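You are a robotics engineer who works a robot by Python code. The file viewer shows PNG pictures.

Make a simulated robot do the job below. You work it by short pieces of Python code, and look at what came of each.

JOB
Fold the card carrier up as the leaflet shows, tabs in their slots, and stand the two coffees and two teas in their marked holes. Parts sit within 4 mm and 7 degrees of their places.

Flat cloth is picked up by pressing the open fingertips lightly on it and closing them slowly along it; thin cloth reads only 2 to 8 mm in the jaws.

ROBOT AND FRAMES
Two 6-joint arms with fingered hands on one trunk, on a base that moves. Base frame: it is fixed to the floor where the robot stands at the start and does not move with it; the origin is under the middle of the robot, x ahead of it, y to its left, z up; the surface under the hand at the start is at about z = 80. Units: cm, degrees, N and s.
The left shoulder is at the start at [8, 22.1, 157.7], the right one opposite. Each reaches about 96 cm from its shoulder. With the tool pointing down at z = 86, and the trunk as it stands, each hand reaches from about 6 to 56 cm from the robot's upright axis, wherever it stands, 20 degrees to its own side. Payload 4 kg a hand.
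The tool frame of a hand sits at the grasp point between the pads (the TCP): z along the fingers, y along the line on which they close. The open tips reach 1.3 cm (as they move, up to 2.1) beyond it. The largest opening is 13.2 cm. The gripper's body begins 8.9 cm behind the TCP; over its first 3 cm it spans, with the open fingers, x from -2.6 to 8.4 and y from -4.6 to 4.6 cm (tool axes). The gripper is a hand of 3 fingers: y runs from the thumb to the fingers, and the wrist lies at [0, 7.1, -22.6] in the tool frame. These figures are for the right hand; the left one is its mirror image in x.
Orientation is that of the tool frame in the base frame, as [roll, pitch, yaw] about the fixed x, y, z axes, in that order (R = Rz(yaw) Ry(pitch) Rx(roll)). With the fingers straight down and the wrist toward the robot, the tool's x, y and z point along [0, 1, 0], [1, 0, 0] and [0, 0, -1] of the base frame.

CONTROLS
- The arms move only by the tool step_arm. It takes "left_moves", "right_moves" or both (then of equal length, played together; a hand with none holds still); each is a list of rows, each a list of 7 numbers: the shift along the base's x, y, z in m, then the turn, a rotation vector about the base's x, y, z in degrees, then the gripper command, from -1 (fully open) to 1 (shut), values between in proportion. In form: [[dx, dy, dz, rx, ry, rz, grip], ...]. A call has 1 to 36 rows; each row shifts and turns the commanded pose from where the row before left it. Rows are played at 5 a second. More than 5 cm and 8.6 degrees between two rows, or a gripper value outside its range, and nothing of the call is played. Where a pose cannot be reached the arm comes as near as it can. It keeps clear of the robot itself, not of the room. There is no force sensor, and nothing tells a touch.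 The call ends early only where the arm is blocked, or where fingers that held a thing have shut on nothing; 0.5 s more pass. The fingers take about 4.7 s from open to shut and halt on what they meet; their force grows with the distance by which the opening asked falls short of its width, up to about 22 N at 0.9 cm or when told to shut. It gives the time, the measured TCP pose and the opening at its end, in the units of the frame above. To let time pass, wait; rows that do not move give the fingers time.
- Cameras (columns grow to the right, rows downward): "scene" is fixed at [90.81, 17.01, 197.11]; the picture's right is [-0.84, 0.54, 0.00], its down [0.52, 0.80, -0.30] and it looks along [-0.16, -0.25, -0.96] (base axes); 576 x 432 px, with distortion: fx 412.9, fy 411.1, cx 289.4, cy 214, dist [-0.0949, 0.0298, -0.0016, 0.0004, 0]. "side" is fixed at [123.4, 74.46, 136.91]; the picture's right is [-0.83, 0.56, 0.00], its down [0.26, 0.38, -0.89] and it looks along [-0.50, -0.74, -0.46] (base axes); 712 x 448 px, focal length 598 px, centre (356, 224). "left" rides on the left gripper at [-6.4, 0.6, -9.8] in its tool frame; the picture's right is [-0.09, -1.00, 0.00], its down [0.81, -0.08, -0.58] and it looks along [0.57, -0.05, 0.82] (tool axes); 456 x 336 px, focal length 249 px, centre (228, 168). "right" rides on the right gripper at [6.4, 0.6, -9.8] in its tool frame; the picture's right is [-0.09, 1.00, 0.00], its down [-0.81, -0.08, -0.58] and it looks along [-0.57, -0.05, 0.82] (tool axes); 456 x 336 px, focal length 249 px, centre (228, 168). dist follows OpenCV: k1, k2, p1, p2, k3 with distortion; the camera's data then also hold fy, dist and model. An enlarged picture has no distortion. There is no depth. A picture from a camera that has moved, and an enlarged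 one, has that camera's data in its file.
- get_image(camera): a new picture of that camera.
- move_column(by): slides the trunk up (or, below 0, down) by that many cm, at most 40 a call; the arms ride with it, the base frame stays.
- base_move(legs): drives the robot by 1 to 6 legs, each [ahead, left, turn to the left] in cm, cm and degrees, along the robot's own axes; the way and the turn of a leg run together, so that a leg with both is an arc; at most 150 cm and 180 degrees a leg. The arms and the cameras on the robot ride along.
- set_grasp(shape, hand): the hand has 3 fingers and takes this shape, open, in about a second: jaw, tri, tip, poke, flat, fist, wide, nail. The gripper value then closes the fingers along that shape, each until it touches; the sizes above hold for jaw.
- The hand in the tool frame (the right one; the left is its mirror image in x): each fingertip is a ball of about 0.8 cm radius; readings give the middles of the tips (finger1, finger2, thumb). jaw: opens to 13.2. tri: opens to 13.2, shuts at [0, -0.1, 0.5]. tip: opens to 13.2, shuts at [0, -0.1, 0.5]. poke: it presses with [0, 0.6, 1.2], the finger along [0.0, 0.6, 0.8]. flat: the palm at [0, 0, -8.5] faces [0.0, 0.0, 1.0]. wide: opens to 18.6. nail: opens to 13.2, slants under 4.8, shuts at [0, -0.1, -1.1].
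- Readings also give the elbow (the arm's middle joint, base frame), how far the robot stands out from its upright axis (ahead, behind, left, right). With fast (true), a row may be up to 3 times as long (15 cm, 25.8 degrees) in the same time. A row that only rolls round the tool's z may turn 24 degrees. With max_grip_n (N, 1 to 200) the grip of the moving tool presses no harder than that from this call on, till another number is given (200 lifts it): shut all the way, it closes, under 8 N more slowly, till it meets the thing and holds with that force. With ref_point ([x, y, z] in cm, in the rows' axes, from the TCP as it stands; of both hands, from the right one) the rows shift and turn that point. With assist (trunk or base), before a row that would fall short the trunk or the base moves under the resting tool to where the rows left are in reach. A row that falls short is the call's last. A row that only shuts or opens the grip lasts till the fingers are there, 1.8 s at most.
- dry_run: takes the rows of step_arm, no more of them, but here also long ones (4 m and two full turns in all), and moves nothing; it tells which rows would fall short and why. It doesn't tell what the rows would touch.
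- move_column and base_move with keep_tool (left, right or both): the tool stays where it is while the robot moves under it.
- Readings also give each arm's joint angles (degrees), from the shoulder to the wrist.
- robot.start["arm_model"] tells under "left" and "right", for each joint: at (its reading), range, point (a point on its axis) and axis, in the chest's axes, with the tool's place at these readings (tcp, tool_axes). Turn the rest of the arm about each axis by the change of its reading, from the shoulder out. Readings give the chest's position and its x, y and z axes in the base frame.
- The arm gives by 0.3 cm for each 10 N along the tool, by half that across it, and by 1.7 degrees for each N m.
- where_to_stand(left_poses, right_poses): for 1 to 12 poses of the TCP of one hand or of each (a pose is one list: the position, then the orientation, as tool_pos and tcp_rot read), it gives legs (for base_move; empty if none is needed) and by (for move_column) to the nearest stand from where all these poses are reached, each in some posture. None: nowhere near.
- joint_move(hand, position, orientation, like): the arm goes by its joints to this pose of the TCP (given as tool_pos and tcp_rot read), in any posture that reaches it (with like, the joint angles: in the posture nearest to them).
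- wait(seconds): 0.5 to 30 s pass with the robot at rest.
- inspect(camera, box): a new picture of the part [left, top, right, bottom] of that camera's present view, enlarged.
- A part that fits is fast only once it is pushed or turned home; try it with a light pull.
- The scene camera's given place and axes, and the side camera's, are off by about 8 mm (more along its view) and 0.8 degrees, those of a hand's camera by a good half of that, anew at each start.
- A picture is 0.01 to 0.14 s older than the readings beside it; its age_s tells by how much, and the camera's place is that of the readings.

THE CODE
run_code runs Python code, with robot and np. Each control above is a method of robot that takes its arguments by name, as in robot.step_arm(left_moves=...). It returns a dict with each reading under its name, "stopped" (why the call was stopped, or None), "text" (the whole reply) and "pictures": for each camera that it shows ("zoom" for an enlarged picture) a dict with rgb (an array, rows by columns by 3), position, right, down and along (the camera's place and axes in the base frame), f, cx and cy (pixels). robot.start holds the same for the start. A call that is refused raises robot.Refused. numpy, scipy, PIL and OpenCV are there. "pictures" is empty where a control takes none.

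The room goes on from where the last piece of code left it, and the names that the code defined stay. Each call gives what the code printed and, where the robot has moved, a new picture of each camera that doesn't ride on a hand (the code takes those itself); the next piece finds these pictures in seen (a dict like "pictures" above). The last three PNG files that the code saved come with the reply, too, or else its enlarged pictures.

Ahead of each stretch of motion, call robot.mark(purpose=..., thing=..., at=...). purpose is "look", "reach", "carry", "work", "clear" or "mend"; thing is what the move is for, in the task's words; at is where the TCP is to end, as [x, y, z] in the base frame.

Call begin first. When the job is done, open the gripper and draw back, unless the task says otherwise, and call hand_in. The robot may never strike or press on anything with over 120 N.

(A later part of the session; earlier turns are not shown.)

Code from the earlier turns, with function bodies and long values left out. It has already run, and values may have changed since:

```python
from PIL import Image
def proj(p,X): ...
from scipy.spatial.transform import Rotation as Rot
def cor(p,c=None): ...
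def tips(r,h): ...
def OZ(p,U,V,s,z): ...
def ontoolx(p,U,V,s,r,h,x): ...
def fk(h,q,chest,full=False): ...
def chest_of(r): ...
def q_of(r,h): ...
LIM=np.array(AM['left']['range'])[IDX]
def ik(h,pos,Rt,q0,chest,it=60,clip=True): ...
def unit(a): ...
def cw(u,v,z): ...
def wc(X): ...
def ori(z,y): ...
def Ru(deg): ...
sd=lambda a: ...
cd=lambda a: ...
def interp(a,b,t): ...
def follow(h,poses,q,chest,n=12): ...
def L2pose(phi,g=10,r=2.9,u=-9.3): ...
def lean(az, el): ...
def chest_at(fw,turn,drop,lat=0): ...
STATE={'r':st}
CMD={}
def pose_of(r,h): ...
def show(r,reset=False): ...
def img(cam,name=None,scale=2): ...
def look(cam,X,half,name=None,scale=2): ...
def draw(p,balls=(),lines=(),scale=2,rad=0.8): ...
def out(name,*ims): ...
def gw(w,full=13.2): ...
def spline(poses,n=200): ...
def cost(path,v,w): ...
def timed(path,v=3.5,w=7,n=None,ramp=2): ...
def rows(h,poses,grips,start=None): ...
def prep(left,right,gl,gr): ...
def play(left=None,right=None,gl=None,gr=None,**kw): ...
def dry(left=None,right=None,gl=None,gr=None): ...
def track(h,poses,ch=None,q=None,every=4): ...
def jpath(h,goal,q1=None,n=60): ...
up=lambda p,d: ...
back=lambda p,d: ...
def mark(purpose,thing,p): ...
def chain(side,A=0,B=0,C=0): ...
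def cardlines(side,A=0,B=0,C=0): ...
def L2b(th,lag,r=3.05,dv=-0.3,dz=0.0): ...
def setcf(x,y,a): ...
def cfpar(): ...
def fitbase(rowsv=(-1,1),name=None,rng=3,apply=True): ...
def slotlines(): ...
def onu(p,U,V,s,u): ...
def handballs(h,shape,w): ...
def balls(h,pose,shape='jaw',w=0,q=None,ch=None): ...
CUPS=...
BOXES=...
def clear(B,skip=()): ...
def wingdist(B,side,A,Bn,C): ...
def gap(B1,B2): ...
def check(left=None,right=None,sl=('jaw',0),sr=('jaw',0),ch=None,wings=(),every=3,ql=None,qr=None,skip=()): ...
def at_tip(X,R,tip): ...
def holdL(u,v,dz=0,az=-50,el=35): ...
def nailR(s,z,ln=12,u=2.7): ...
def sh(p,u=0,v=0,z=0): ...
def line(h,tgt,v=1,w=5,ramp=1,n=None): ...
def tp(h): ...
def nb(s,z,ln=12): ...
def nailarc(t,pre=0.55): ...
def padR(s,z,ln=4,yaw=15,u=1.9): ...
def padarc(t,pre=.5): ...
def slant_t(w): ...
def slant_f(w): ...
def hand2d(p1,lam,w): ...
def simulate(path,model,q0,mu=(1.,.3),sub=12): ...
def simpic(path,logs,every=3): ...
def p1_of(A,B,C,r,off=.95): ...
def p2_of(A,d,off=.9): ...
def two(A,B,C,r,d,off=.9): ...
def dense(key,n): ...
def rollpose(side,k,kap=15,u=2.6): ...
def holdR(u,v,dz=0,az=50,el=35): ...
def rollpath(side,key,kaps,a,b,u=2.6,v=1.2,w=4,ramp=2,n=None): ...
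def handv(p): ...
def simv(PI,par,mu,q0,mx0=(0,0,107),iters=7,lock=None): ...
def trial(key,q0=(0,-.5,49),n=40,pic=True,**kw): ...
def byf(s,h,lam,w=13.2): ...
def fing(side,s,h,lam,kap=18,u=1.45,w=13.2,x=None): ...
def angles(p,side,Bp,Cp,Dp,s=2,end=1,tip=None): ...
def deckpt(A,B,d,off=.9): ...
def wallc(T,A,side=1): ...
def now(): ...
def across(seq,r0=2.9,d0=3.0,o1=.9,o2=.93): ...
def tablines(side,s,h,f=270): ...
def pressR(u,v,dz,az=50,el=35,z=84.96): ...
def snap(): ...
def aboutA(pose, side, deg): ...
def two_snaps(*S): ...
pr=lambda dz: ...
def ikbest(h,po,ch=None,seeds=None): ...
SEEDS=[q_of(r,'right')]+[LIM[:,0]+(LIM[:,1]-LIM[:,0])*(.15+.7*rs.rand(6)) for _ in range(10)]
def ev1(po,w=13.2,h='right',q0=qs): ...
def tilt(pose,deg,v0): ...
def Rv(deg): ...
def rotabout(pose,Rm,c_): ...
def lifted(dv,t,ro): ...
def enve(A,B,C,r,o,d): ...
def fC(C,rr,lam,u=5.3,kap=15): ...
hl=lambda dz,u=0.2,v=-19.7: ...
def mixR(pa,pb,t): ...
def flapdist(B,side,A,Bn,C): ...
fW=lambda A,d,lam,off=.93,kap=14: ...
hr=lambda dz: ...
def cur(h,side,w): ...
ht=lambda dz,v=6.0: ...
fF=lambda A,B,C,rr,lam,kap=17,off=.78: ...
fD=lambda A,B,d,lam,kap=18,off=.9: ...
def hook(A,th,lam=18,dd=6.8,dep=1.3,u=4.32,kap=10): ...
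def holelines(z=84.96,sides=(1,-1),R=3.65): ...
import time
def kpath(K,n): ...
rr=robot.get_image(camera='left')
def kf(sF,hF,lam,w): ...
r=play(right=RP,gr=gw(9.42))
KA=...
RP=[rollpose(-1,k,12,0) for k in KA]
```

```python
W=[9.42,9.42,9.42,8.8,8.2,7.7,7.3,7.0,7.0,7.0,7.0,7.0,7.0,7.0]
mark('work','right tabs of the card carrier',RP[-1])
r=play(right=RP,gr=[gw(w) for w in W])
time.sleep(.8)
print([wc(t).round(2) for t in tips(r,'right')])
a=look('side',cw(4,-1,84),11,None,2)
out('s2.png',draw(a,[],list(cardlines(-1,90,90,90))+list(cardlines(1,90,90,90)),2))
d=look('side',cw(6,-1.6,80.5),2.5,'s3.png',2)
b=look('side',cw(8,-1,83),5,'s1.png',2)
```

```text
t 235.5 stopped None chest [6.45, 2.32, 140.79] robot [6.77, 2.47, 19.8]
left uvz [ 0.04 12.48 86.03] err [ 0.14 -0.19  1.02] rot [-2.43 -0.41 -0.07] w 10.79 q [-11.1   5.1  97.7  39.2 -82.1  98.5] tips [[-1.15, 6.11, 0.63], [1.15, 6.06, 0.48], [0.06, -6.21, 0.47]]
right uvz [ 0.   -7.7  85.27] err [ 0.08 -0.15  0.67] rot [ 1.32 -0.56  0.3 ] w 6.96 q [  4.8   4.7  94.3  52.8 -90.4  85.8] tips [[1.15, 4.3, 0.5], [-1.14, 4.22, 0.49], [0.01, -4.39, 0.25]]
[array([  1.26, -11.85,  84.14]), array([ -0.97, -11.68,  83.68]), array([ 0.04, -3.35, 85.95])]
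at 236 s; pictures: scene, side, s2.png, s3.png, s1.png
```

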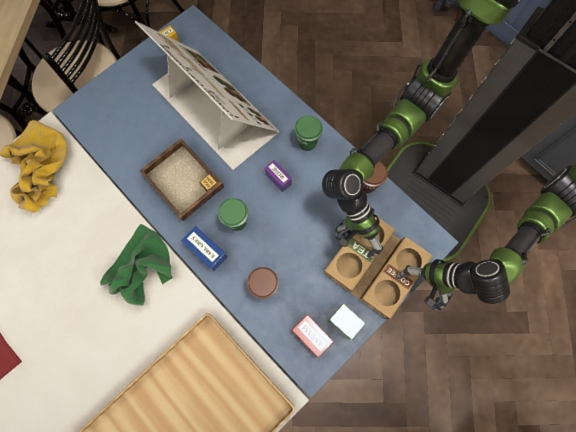

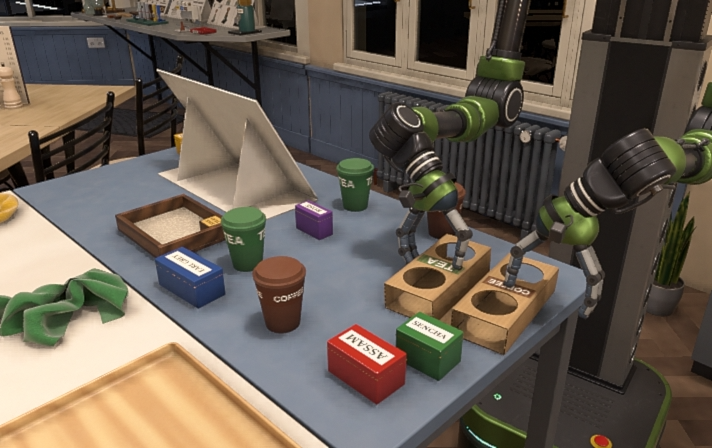

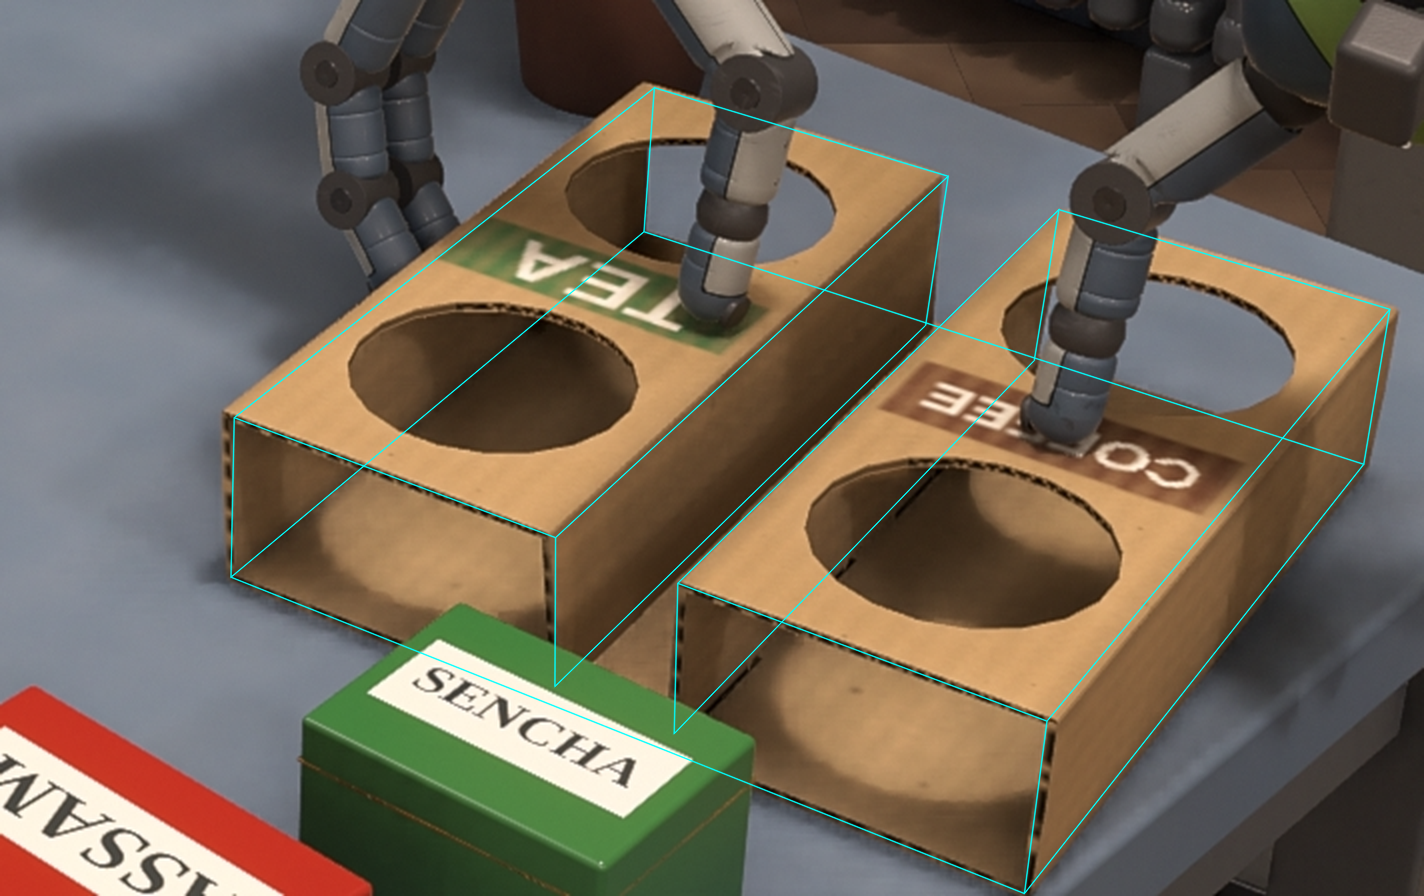

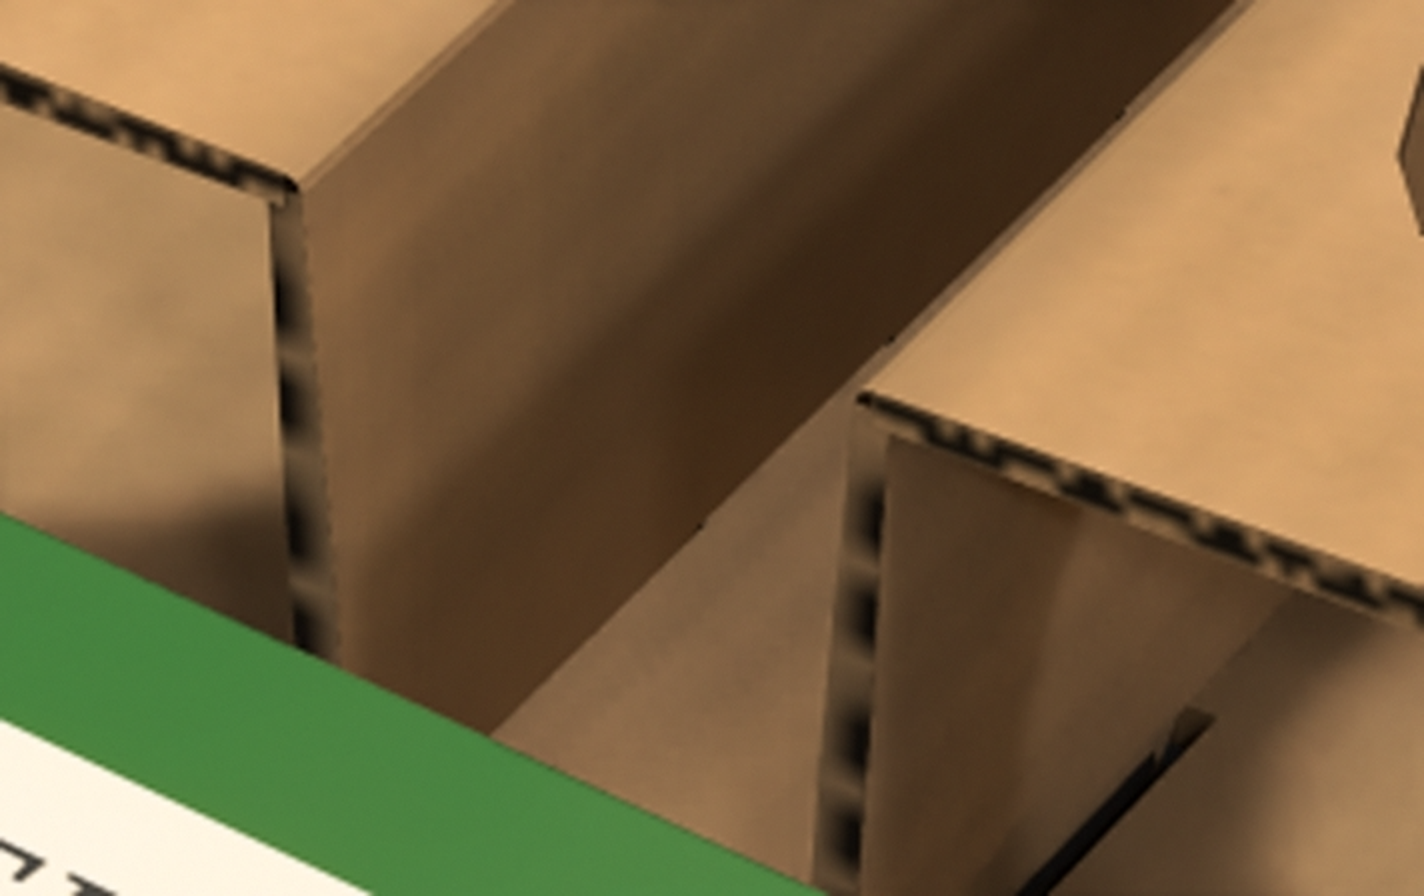

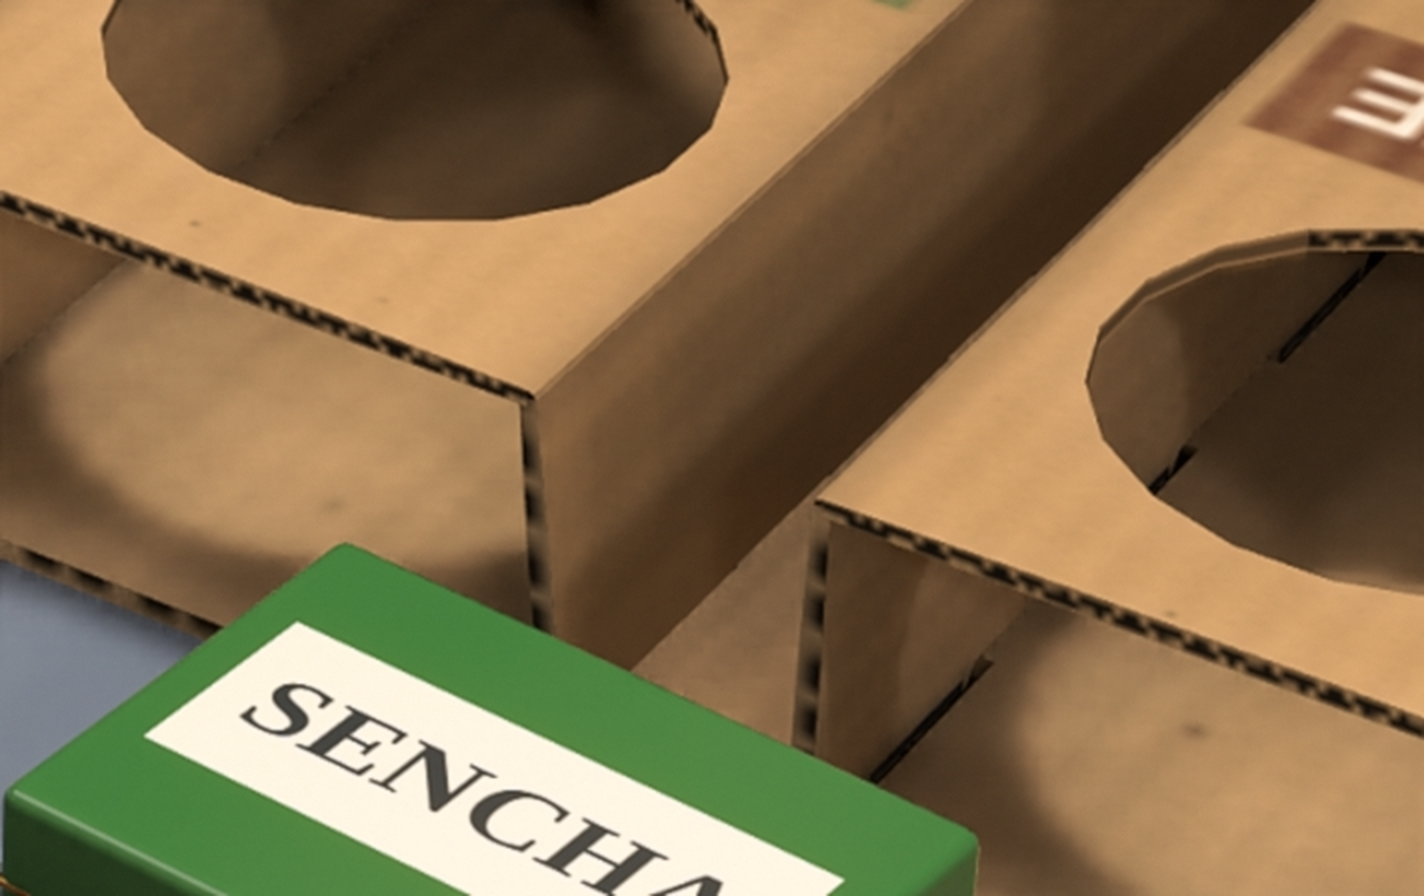

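```python
L=list(cardlines(-1,90,90,90))+list(cardlines(1,90,90,90))
a=look('side',cw(10.8,-10.6,82.5),3.2,None,2); out('s1.png',draw(a,[],L,2))
b=look('side',cw(10.8,10.6,82.5),3.2,None,2); out('s2.png',draw(b,[],L,2))
c=look('side',cw(10.8,0,82.5),3.2,None,2); out('s3.png',draw(c,[],L,2))
```

```text
at 236 s; pictures: s1.png, s2.png, s3.png
```

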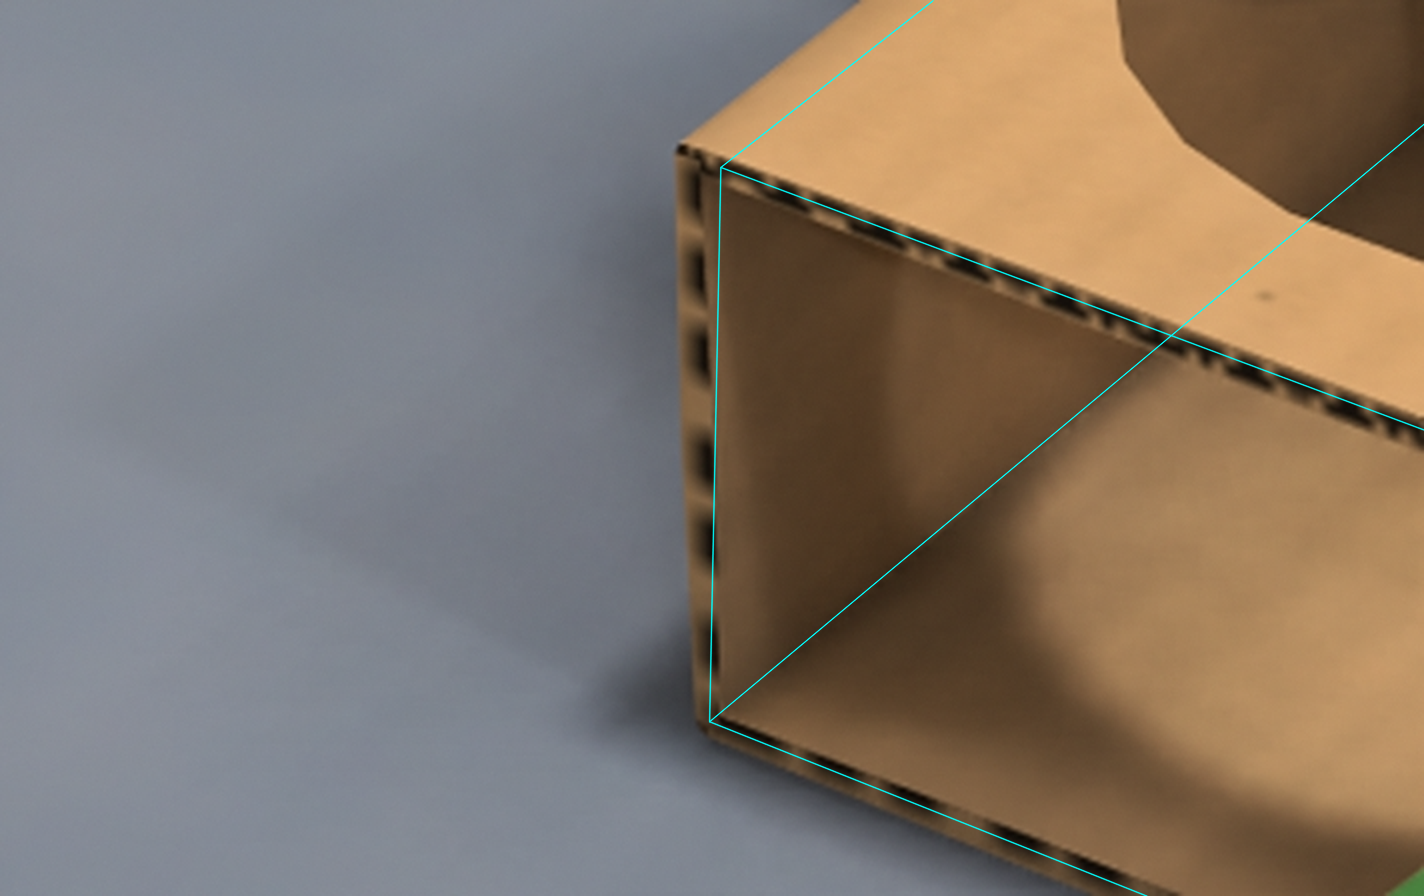

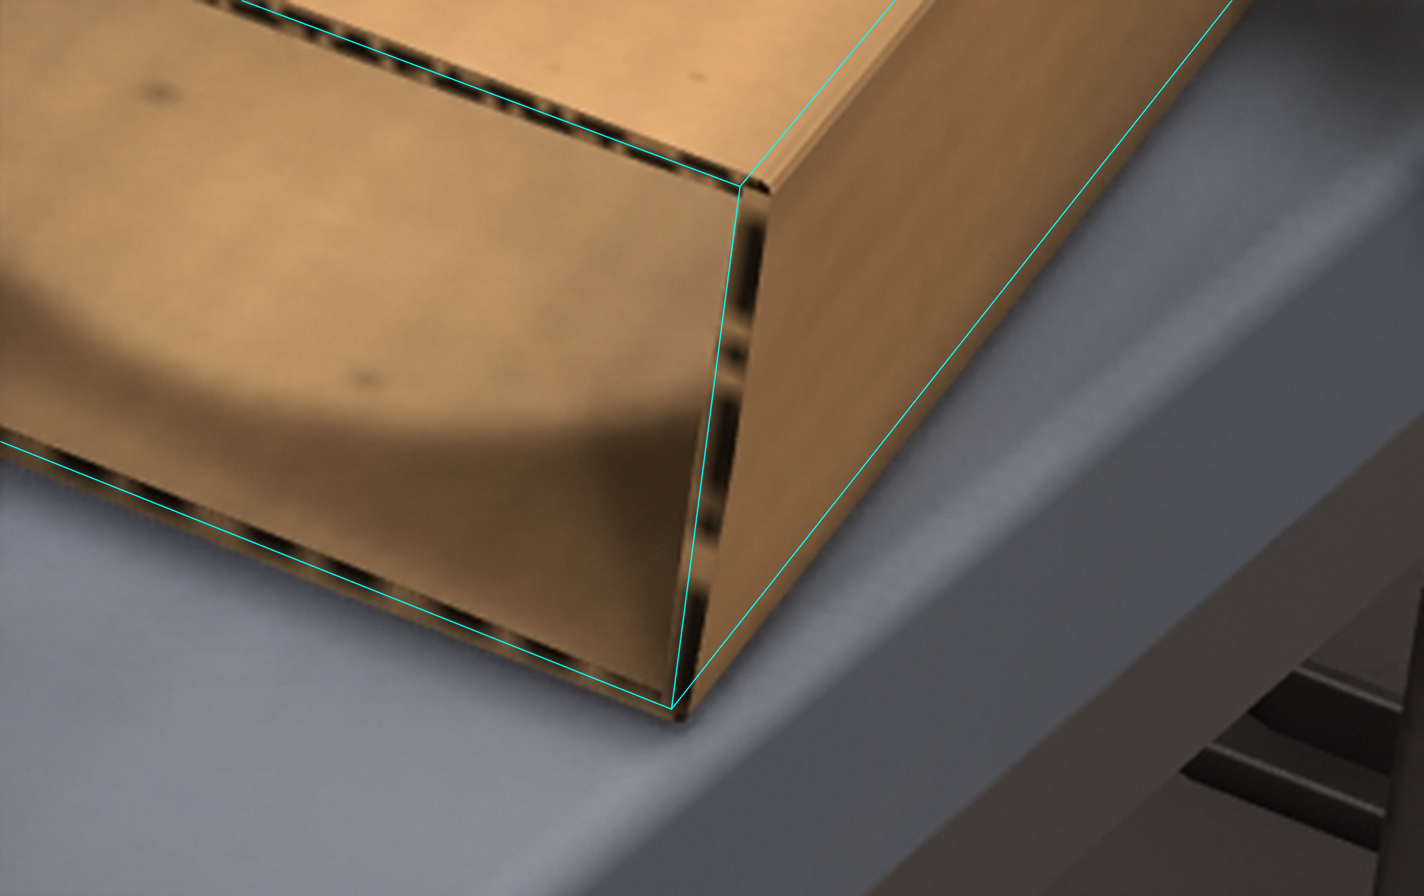

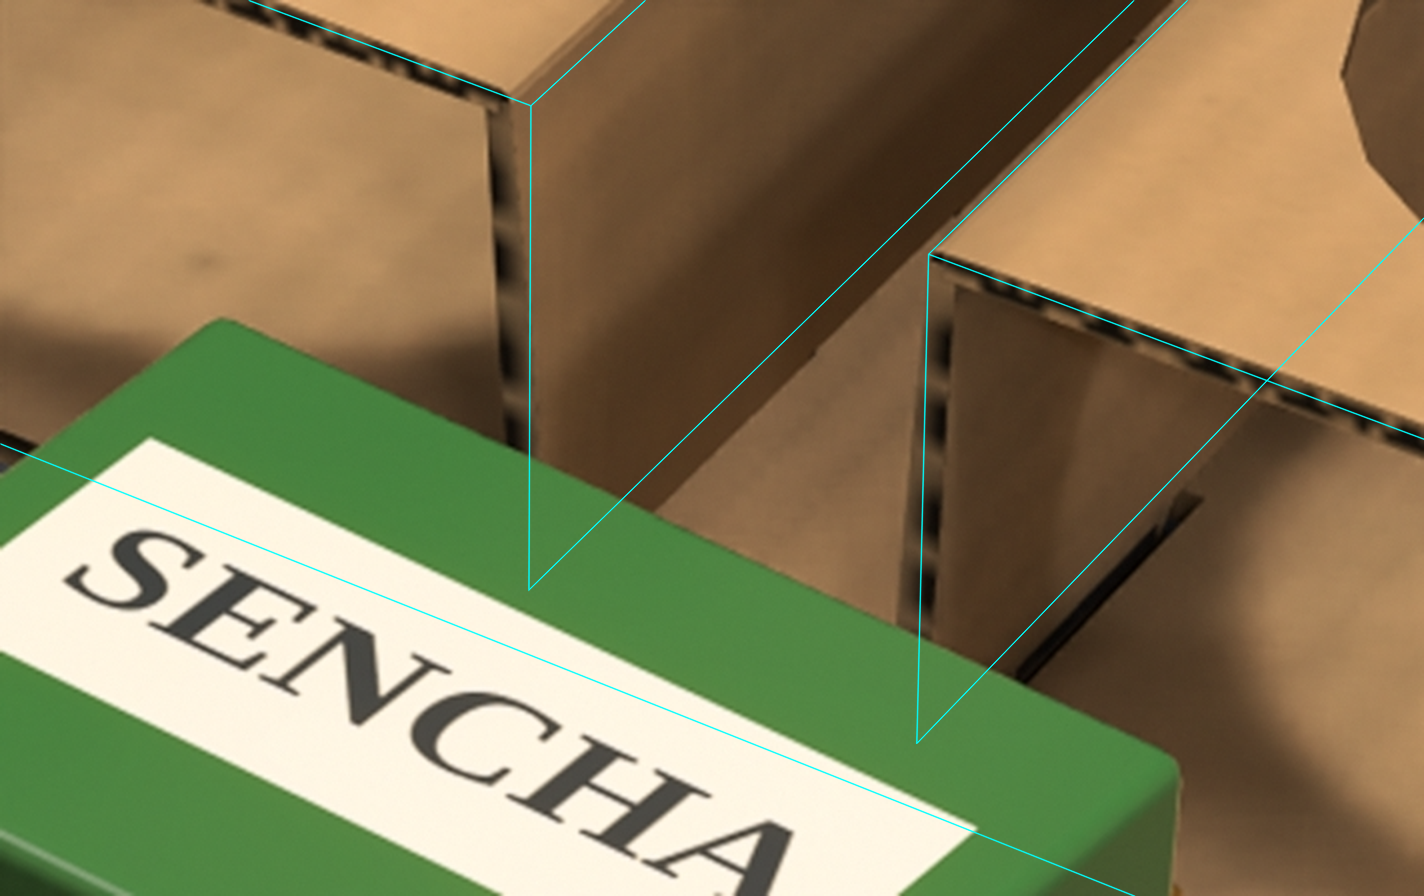

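```python
import linecache
fn=kf.__code__.co_filename; print(fn, play.__code__.co_filename, rollpose.__code__.co_filename, across.__code__.co_filename, cur.__code__.co_filename)
```

```text
code155 code19 code43 code75 code121
at 236 s; pictures: none, as the robot has not moved
```

```python
print(LIM); print(CUPS); print(BOXES); print(SEEDS)
a=look('side',np.array([89.24,2.15,85]),7,'s1.png',2)
b=look('side',np.array([85.99,-18.41,85]),7,'s2.png',2)
```

```text
[[-107.  107.]
 [ -66.  124.]
 [   2.  147.]
 [-164.  164.]
 [-115.  115.]
 [-172.  172.]]
{'cofN': array([46.99, -7.31]), 'cofF': array([89.24,  2.15]), 'teaF': array([ 85.99, -18.41]), 'teaN': array([ 54.42, -28.75])}
{'rose': ((68.65, -23.1), 9.3, (1.9, 3.9), 85.45), 'sencha': ((75.75, 22.9), 15, (3.1, 3.9), 85.45), 'assam': ((85.6, 20.5), 10, (3.1, 4.9), 85.5), 'earl': ((98.3, -16.3), 16, (2.8, 6.2), 85.5), 'tray': ((93.5, -38.5), 9.5, (8.2, 10.5), 84)}
[array([  3. , -11. , 106.3,  59.4, -95.2,  33. ]), array([  7.31,  57.62,  84.93,  10.31, -12.29,  35.13]), array([ -9.35,  81.11, 121.56, -26.76,  46.97,   6.96]), array([ 10.19,  85.6 ,  30.96, -94.8 , -77.24,  80.09]), array([ 41.67,  78.21, 123.08,  68.69,  -6.2 ,  67.55]), array([-57.18,  47.61,  38.3 , 102.1 ,   3.52, -20.55]), array([-35.27,  65.47,  70.05,  15.71, -77.47,  28.33]), array([ 16.79,  44.55, 119.54,  41.75, -22.62, -15.16]), array([ 29.61, -29.49,  91.43,  39.18, -46.63, -89.35]), array([-27.65,  10.87,  81.62, -14.1 ,  78.63, -95.83]), array([-43.61, -16.05,  90.04, -56.64,  -5.42, -61.54])]
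at 236 s; pictures: s1.png, s2.png
```

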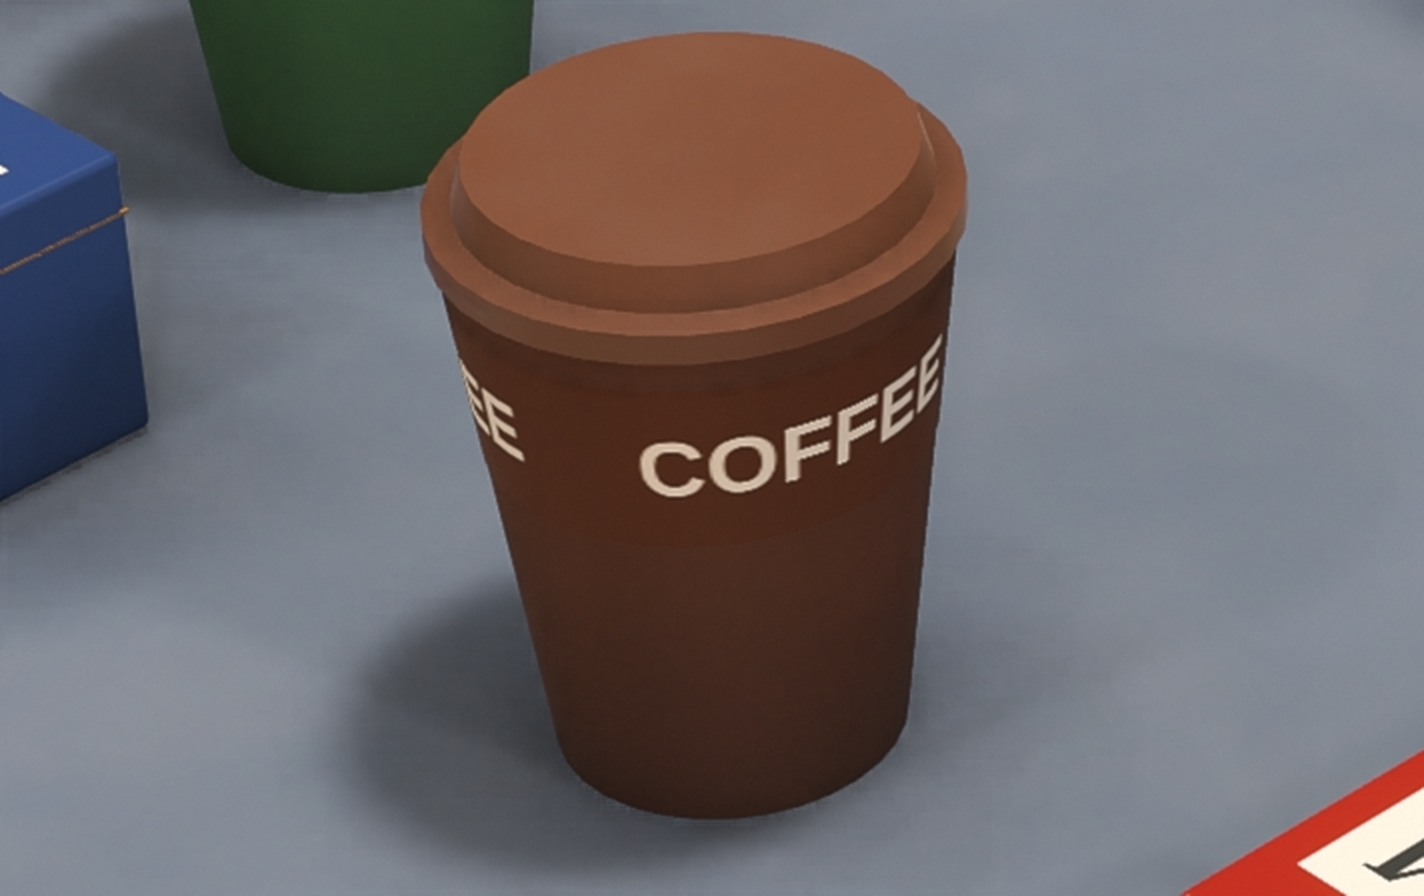

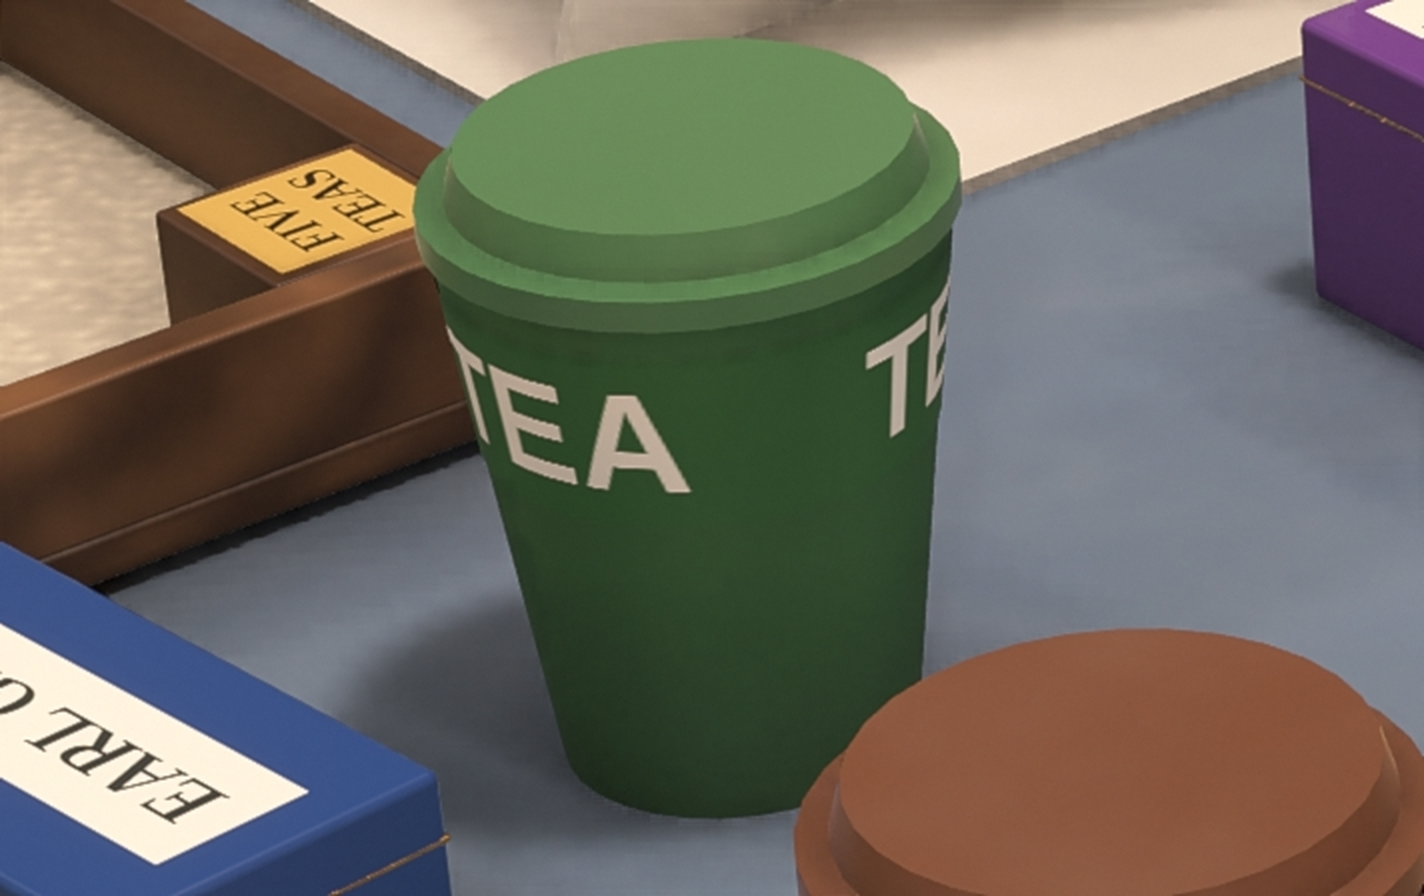

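```python
from scipy.optimize import least_squares
from scipy.ndimage import map_coordinates, gaussian_filter
def hits(p,pts,z,s=2): return np.array([OZ(p,U,V,s,z) for U,V in pts])[:,:2]
bot=[(560,740),(580,780),(640,808),(730,819),(820,803),(880,768),(907,722)]
top=[(460,160),(500,82),(600,42),(720,32),(850,57),(922,130),(880,207),(780,252),(670,266),(560,253),(490,218)]
rimt=[(424,205),(470,282),(560,322),(670,336),(800,316),(900,268),(966,180)]
rimb=[(470,310),(560,351),(670,365),(800,345),(900,296)]
def circ(X): 
    f_=least_squares(lambda c:np.linalg.norm(X-c[:2],axis=1)-c[2],[*X.mean(0),3]); return f_.x,np.abs(f_.fun).max()
print(circ(hits(a,bot,80)))
for nm,pp,zs in (('top',top,(90.2,90.36,90.5)),('rimt',rimt,(89.5,89.7,89.9)),('rimb',rimb,(89,89.2))):
    for z in zs: print(nm,z,*circ(hits(a,pp,z)))
def fitcirc(p,c,z,R,rng=.5,ang=range(0,360,6),fixR=False,sig=1.0):
    q=cor(p); im=gaussian_filter(p['rgb'].astype(float),(sig,sig,0)); pts=[];ws=[]
    rs=np.linspace(R-rng,R+rng,61)
    for t in ang:
        X=np.c_[c[0]+rs*cd(t),c[1]+rs*sd(t),np.full(61,z)]; uv=proj(q,X)-.5
        v=np.stack([map_coordinates(im[...,k],[uv[:,1],uv[:,0]],order=1,mode='nearest') for k in range(3)],1)
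        g=np.linalg.norm(np.gradient(v,axis=0),axis=1); i=g.argmax()
        if 1<i<59: pts.append(X[i,:2]); ws.append(g[i])
    X=np.array(pts)
    f_=least_squares(lambda x:np.linalg.norm(X-x[:2],axis=1)-(R if fixR else x[2]),[c[0],c[1],R],loss='cauchy',f_scale=.04)
    return f_.x,(np.abs(f_.fun)<.08).sum(),len(list(ang))
def ring(c,z,R): return [np.array([c[0]+R*cd(t),c[1]+R*sd(t),z]) for t in range(0,361,8)]
ims=[]
for n_,c_ in CUPS.items():
    p=look('scene',np.array([*c_,89.7]),7,None,1); x=fitcirc(p,c_,89.7,4.1); 
    p2=look('side',np.array([*c_,86]),8,None,1); y=fitcirc(p2,c_,90.36,3.42,.3)
    print(n_,x,y)
    ims.append(np.hstack([draw(p,[],[ring(x[0],89.7,x[0][2])],1)[:432],draw(p2,[],[ring(x[0],90.36,3.42),ring(x[0],80,2.7)],1)[:432,140:572]]))
Image.fromarray(np.vstack(ims[:2])).save('s1.png'); Image.fromarray(np.vstack(ims[2:])).save('s2.png')
```

```text
(array([89.31,  2.37,  2.8 ]), np.float64(0.04657445300796503))
top 90.2 [89.13  1.79  3.55] 0.15378138851631196
top 90.36 [89.24  2.04  3.54] 0.15326238422078653
top 90.5 [89.35  2.26  3.53] 0.1528082552716592
rimt 89.5 [89.17  2.    4.11] 0.06579566493023759
rimt 89.7 [89.31  2.31  4.09] 0.06552213186856104
rimt 89.9 [89.45  2.61  4.07] 0.06524859961154927
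rimb 89 [89.33  2.22  3.88] 0.03045744238897008
rimb 89.2 [89.47  2.52  3.87] 0.030332123854490245
cofN (array([46.98, -7.22,  4.16]), np.int64(26), 60) (array([46.97, -7.38,  3.55]), np.int64(20), 60)
cofF (array([89.3 ,  2.27,  4.13]), np.int64(28), 60) (array([89.23,  2.05,  3.5 ]), np.int64(56), 60)
teaF (array([ 86.02, -18.39,   4.14]), np.int64(45), 60) (array([ 85.94, -18.61,   3.5 ]), np.int64(56), 60)
teaN (array([ 54.45, -28.7 ,   4.15]), np.int64(49), 60) (array([ 54.29, -28.9 ,   3.5 ]), np.int64(57), 60)
at 236 s; pictures: s1.png, s2.png
```

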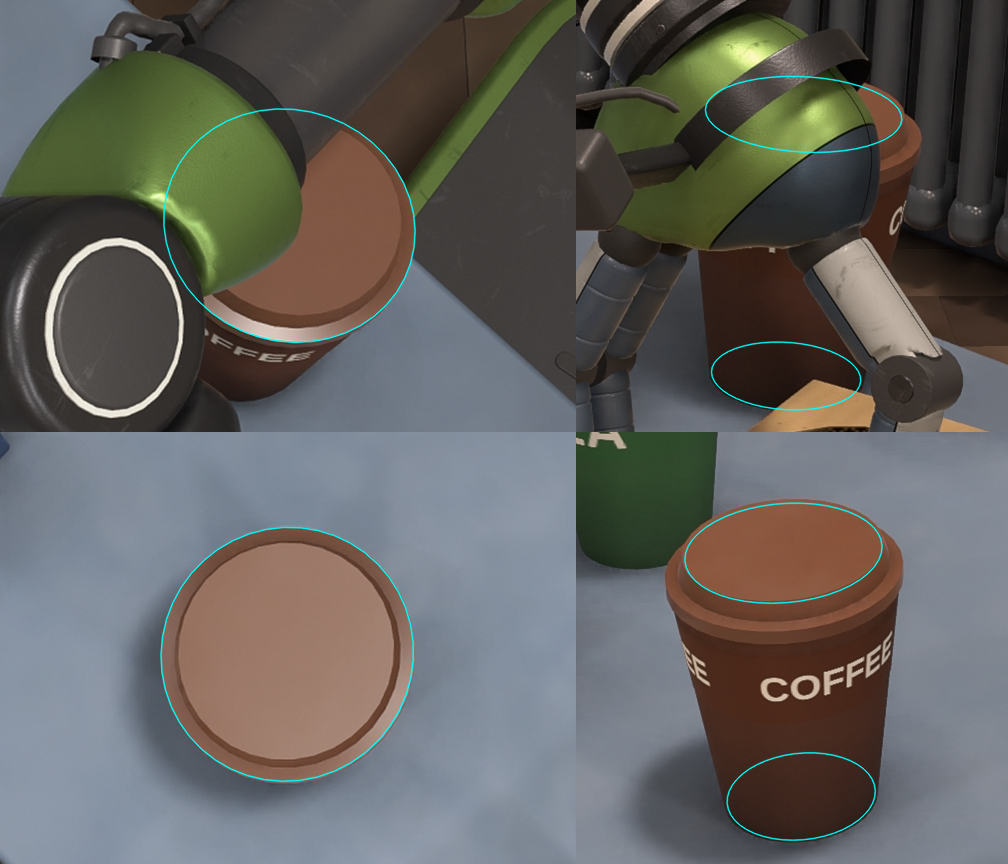

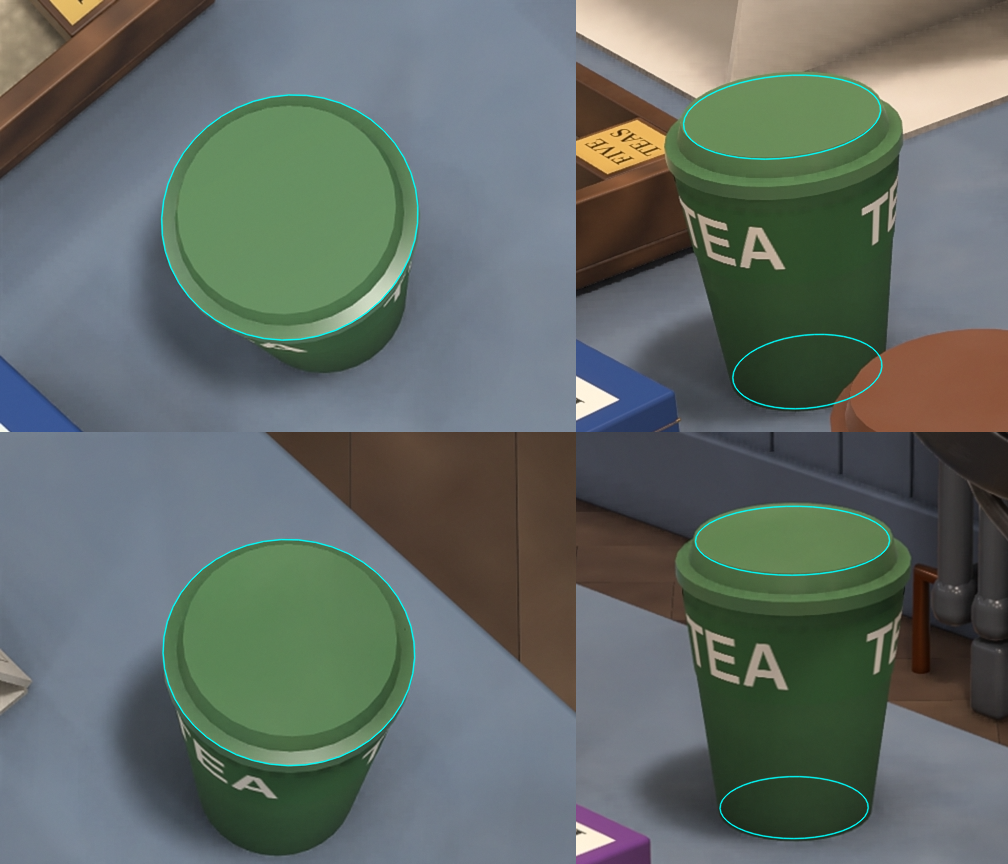

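```python
CUPS.update(cofN=np.array([47.0,-7.25]),cofF=np.array([89.3,2.27]),teaF=np.array([86.02,-18.39]),teaN=np.array([54.44,-28.7]))
CUP0={k:v.copy() for k,v in CUPS.items()}
HOLE={'cofF':(5.5,6.1),'cofN':(-5.5,6.1),'teaF':(5.5,-6.1),'teaN':(-5.5,-6.1)}
ZG=87.4
def Rz_(d): return Rot.from_rotvec([0,0,np.radians(d)]).as_matrix()
def cupgrip(xy,psi,kap,dz=0,lam=0):
    R=Rz_(psi)@Ru(lam)@ori([sd(kap),0,-cd(kap)],[0,-1,0])
    return at_tip(np.array([xy[0],xy[1],ZG+dz]),R,[0,.03,.45])
PROF=np.array([[2.8+1.1*s,9.2*s] for s in np.linspace(0,1,30)]+[[4.12,9.2],[4.12,9.45],[4.12,9.7],[3.7,10]]+[[x,10.5] for x in np.linspace(0,3.5,12)])
def cupdist(B,c,z0=80):
    rho=np.linalg.norm(B[:,:2]-c[:2],axis=1); return (np.sqrt((rho[:,None]-PROF[:,0])**2+(B[:,2:3]-z0-PROF[:,1])**2).min(1)-B[:,3])
ch=chest_of(STATE['r']); q0=q_of(STATE['r'],'right')
def marg(q): return np.minimum(q-LIM[:,0],LIM[:,1]-q).min()
for n_ in CUPS:
    for lab,xy in (('pick',CUPS[n_]),('place',cw(*HOLE[n_],0)[:2])):
        print(n_,lab)
        for kap in (15,25,35,45,55):
            s=f'  k{kap}:'
            for psi in (-45,-30,-15,0,15,30):
                o=[]
                for dz in (0,7):
                    po=cupgrip(xy,psi,kap,dz); q,e=ik('right',*po,q0,ch); o.append(marg(q) if e<.1 else -e)
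                po=cupgrip(xy,psi,kap); q,e=ik('right',*po,q0,ch); c=clear(balls('right',po,'jaw',10.5,q,ch),(n_,)); k=min(c,key=c.get)
                s+=f' [{psi} m{o[0]:.0f}/{o[1]:.0f} {k[:4]}{c[k]:.0f}]'
            print(s)
```

```text
cofN pick
  k15: [-45 m15/5 teaN13] [-30 m16/5 teaN12] [-15 m17/7 teaN11] [0 m13/3 teaN11] [15 m1/-5 teaN11] [30 m-7/-14 teaN11]
  k25: [-45 m15/4 teaN13] [-30 m15/4 teaN12] [-15 m16/5 teaN11] [0 m18/8 teaN11] [15 m6/-2 teaN11] [30 m-4/-11 teaN11]
  k35: [-45 m17/5 teaN13] [-30 m16/4 teaN12] [-15 m17/5 teaN11] [0 m19/7 teaN11] [15 m10/2 teaN11] [30 m-3/-8 teaN10]
  k45: [-45 m8/8 teaN13] [-30 m19/7 teaN12] [-15 m19/7 teaN12] [0 m21/9 teaN11] [15 m11/5 teaN11] [30 m-2/-7 teaN10]
  k55: [-45 m-8/-1 teaN13] [-30 m20/11 teaN12] [-15 m20/11 teaN12] [0 m25/13 teaN11] [15 m10/5 teaN10] [30 m-3/-7 teaN10]
cofN place
  k15: [-45 m9/10 senc16] [-30 m28/26 senc18] [-15 m40/31 senc20] [0 m36/26 senc19] [15 m27/18 senc17] [30 m16/8 senc16]
  k25: [-45 m5/9 senc16] [-30 m26/26 senc18] [-15 m37/28 senc20] [0 m37/28 senc19] [15 m36/27 senc17] [30 m24/16 senc16]
  k35: [-45 m0/6 senc16] [-30 m21/24 senc18] [-15 m37/27 senc20] [0 m36/26 senc19] [15 m37/27 senc17] [30 m32/24 senc16]
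  k45: [-45 m-3/3 senc16] [-30 m13/20 senc18] [-15 m38/27 senc20] [0 m36/25 senc19] [15 m37/26 senc17] [30 m40/29 senc16]
  k55: [-45 m-6/-0 senc16] [-30 m3/14 senc18] [-15 m32/30 senc20] [0 m39/27 senc19] [15 m39/27 senc18] [30 m42/30 senc16]
cofF pick
  k15: [-45 m43/50 assa8] [-30 m38/43 assa7] [-15 m28/36 assa7] [0 m-2/29 assa7] [15 m-3/-0 earl7] [30 m-5/-3 earl8]
  k25: [-45 m52/54 assa8] [-30 m51/49 assa7] [-15 m46/40 assa7] [0 m36/31 assa7] [15 m-1/23 earl7] [30 m-3/-0 earl7]
  k35: [-45 m57/55 assa8] [-30 m59/56 assa7] [-15 m56/47 assa7] [0 m44/36 assa7] [15 m31/26 earl7] [30 m-2/19 earl7]
  k45: [-45 m58/56 assa7] [-30 m62/66 assa7] [-15 m60/55 assa7] [0 m50/42 assa7] [15 m38/30 earl7] [30 m-1/21 earl7]
  k55: [-45 m53/55 assa7] [-30 m62/69 assa7] [-15 m61/64 assa7] [0 m54/49 assa7] [15 m39/34 teaF6] [30 m-2/23 teaF5]
cofF place
  k15: [-45 m17/16 senc6] [-30 m36/33 senc8] [-15 m46/36 senc9] [0 m37/28 senc8] [15 m28/20 senc6] [30 m18/11 senc5]
  k25: [-45 m14/16 senc6] [-30 m35/34 senc8] [-15 m54/43 senc9] [0 m46/36 senc8] [15 m36/27 senc7] [30 m25/17 senc5]
  k35: [-45 m9/14 senc6] [-30 m33/34 senc8] [-15 m52/43 senc10] [0 m52/42 senc8] [15 m44/36 senc7] [30 m31/24 senc5]
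  k45: [-45 m2/11 senc6] [-30 m27/31 senc8] [-15 m52/42 senc10] [0 m51/40 senc8] [15 m53/42 senc7] [30 m39/32 senc6]
  k55: [-45 m-3/5 senc6] [-30 m16/26 senc8] [-15 m54/43 senc10] [0 m52/41 senc8] [15 m53/42 senc7] [30 m45/39 senc6]
teaF pick
  k15: [-45 m45/35 earl5] [-30 m36/27 tray5] [-15 m28/19 tray5] [0 m21/11 tray5] [15 m-0/5 tray5] [30 m-3/5 earl5]
  k25: [-45 m51/42 earl5] [-30 m42/33 tray5] [-15 m32/23 leaf3] [0 m23/14 leaf2] [15 m17/6 leaf2] [30 m-1/2 leaf3]
  k35: [-45 m60/51 earl5] [-30 m49/41 tray5] [-15 m37/30 leaf2] [0 m26/19 leaf-1] [15 m18/9 leaf-1] [30 m-1/3 leaf1]
  k45: [-45 m68/57 earl5] [-30 m58/49 tray5] [-15 m43/36 leaf3] [0 m30/24 leaf-2] [15 m20/12 leaf-2] [30 m-1/5 leaf-3]
  k55: [-45 m69/57 earl5] [-30 m66/58 tray5] [-15 m49/43 leaf3] [0 m34/28 leaf-2] [15 m22/15 leaf-2] [30 m-2/7 leaf-4]
teaF place
  k15: [-45 m32/30 senc5] [-30 m45/35 senc6] [-15 m37/28 senc7] [0 m28/19 senc9] [15 m18/10 senc10] [30 m8/1 senc10]
  k25: [-45 m31/30 senc5] [-30 m48/39 senc6] [-15 m46/36 senc7] [0 m36/27 senc9] [15 m25/17 senc10] [30 m14/6 senc10]
  k35: [-45 m27/30 senc5] [-30 m46/37 senc6] [-15 m46/36 senc7] [0 m45/37 senc9] [15 m32/25 cofN10] [30 m19/12 cofN10]
  k45: [-45 m21/27 senc5] [-30 m47/37 senc6] [-15 m45/35 senc7] [0 m46/36 cofN9] [15 m40/33 cofN9] [30 m25/18 cofN9]
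  k55: [-45 m10/21 senc5] [-30 m45/38 senc6] [-15 m47/36 cofN7] [0 m48/36 cofN5] [15 m47/40 cofN6] [30 m29/24 cofN7]
teaN pick
  k15: [-45 m18/9 rose9] [-30 m7/-1 leaf8] [-15 m-2/-8 leaf6] [0 m-9/-16 leaf5] [15 m-16/-24 leaf5] [30 m-22/-32 leaf5]
  k25: [-45 m26/16 rose9] [-30 m14/6 leaf8] [-15 m1/-4 leaf6] [0 m-7/-12 leaf5] [15 m-14/-21 leaf5] [30 m-21/-29 leaf4]
  k35: [-45 m25/14 rose9] [-30 m20/13 leaf8] [-15 m6/-1 leaf7] [0 m-4/-10 leaf6] [15 m-12/-18 leaf5] [30 m-20/-27 leaf4]
  k45: [-45 m26/15 rose9] [-30 m26/19 leaf8] [-15 m9/3 leaf7] [0 m-3/-7 leaf6] [15 m-11/-17 leaf5] [30 m-19/-26 leaf4]
  k55: [-45 m30/18 rose9] [-30 m29/21 leaf8] [-15 m11/6 leaf7] [0 m-2/-6 leaf6] [15 m-11/-15 leaf5] [30 m-18/-24 leaf4]
teaN place
  k15: [-45 m28/24 cofN5] [-30 m33/24 cofN5] [-15 m34/25 cofN6] [0 m26/16 cofN7] [15 m15/7 cofN8] [30 m5/-2 cofN9]
  k25: [-45 m25/23 cofN5] [-30 m31/21 cofN5] [-15 m31/21 cofN5] [0 m33/23 cofN6] [15 m23/15 cofN7] [30 m11/3 cofN7]
  k35: [-45 m19/22 cofN5] [-30 m31/21 cofN5] [-15 m30/20 cofN5] [0 m31/21 cofN5] [15 m31/23 cofN6] [30 m17/10 cofN5]
  k45: [-45 m10/17 cofN5] [-30 m33/22 cofN4] [-15 m31/20 cofN4] [0 m31/20 cofN4] [15 m34/23 cofN5] [30 m22/16 cofN4]
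  k55: [-45 m-0/10 cofN5] [-30 m26/25 cofN4] [-15 m34/22 cofN4] [0 m34/22 cofN4] [15 m37/25 cofN3] [30 m26/21 cofN2]
at 236 s; pictures: none, as the robot has not moved
```

```python
c0_=CMD['right']
RP=[sh(c0_,0,-.08,.35),sh(c0_,0,-.2,.85),sh(c0_,0,-.35,1.45),sh(c0_,0,-.45,1.9)]
mark('clear','card carrier, right tube',RP[-1])
r=play(right=RP)
time.sleep(2.0)
L=list(cardlines(-1,90,90,90))+list(cardlines(1,90,90,90))
a=look('side',cw(10.8,-10.6,82.5),3.2,None,2); out('s1.png',draw(a,[],L,2))
c=look('side',cw(10.8,0,82.5),3.2,None,2); out('s3.png',draw(c,[],L,2))
d=img('right','s2.png',3)
```

```text
t 237.0 stopped None chest [6.72, 2.46, 140.73] robot [6.77, 2.48, 19.8]
left uvz [ 0.03 12.61 85.94] err [ 0.13 -0.06  0.93] rot [-2.53 -0.21  0.02] w 10.59 q [-11.1   5.   97.9  39.2 -82.2  98.6] tips [[-1.15, 6.11, 0.63], [1.15, 6.06, 0.48], [0.0, -6.28, 0.39]]
right uvz [-0.12 -8.18 86.37] err [-0.04 -0.18 -0.13] rot [ 0.16 -0.02  0.24] w 6.99 q [  4.9   4.7  96.9  51.6 -92.2  87.9] tips [[1.15, 4.3, 0.5], [-1.14, 4.22, 0.49], [0.03, -4.47, 0.44]]
at 237 s; pictures: scene, side, s1.png, s3.png, s2.png
```

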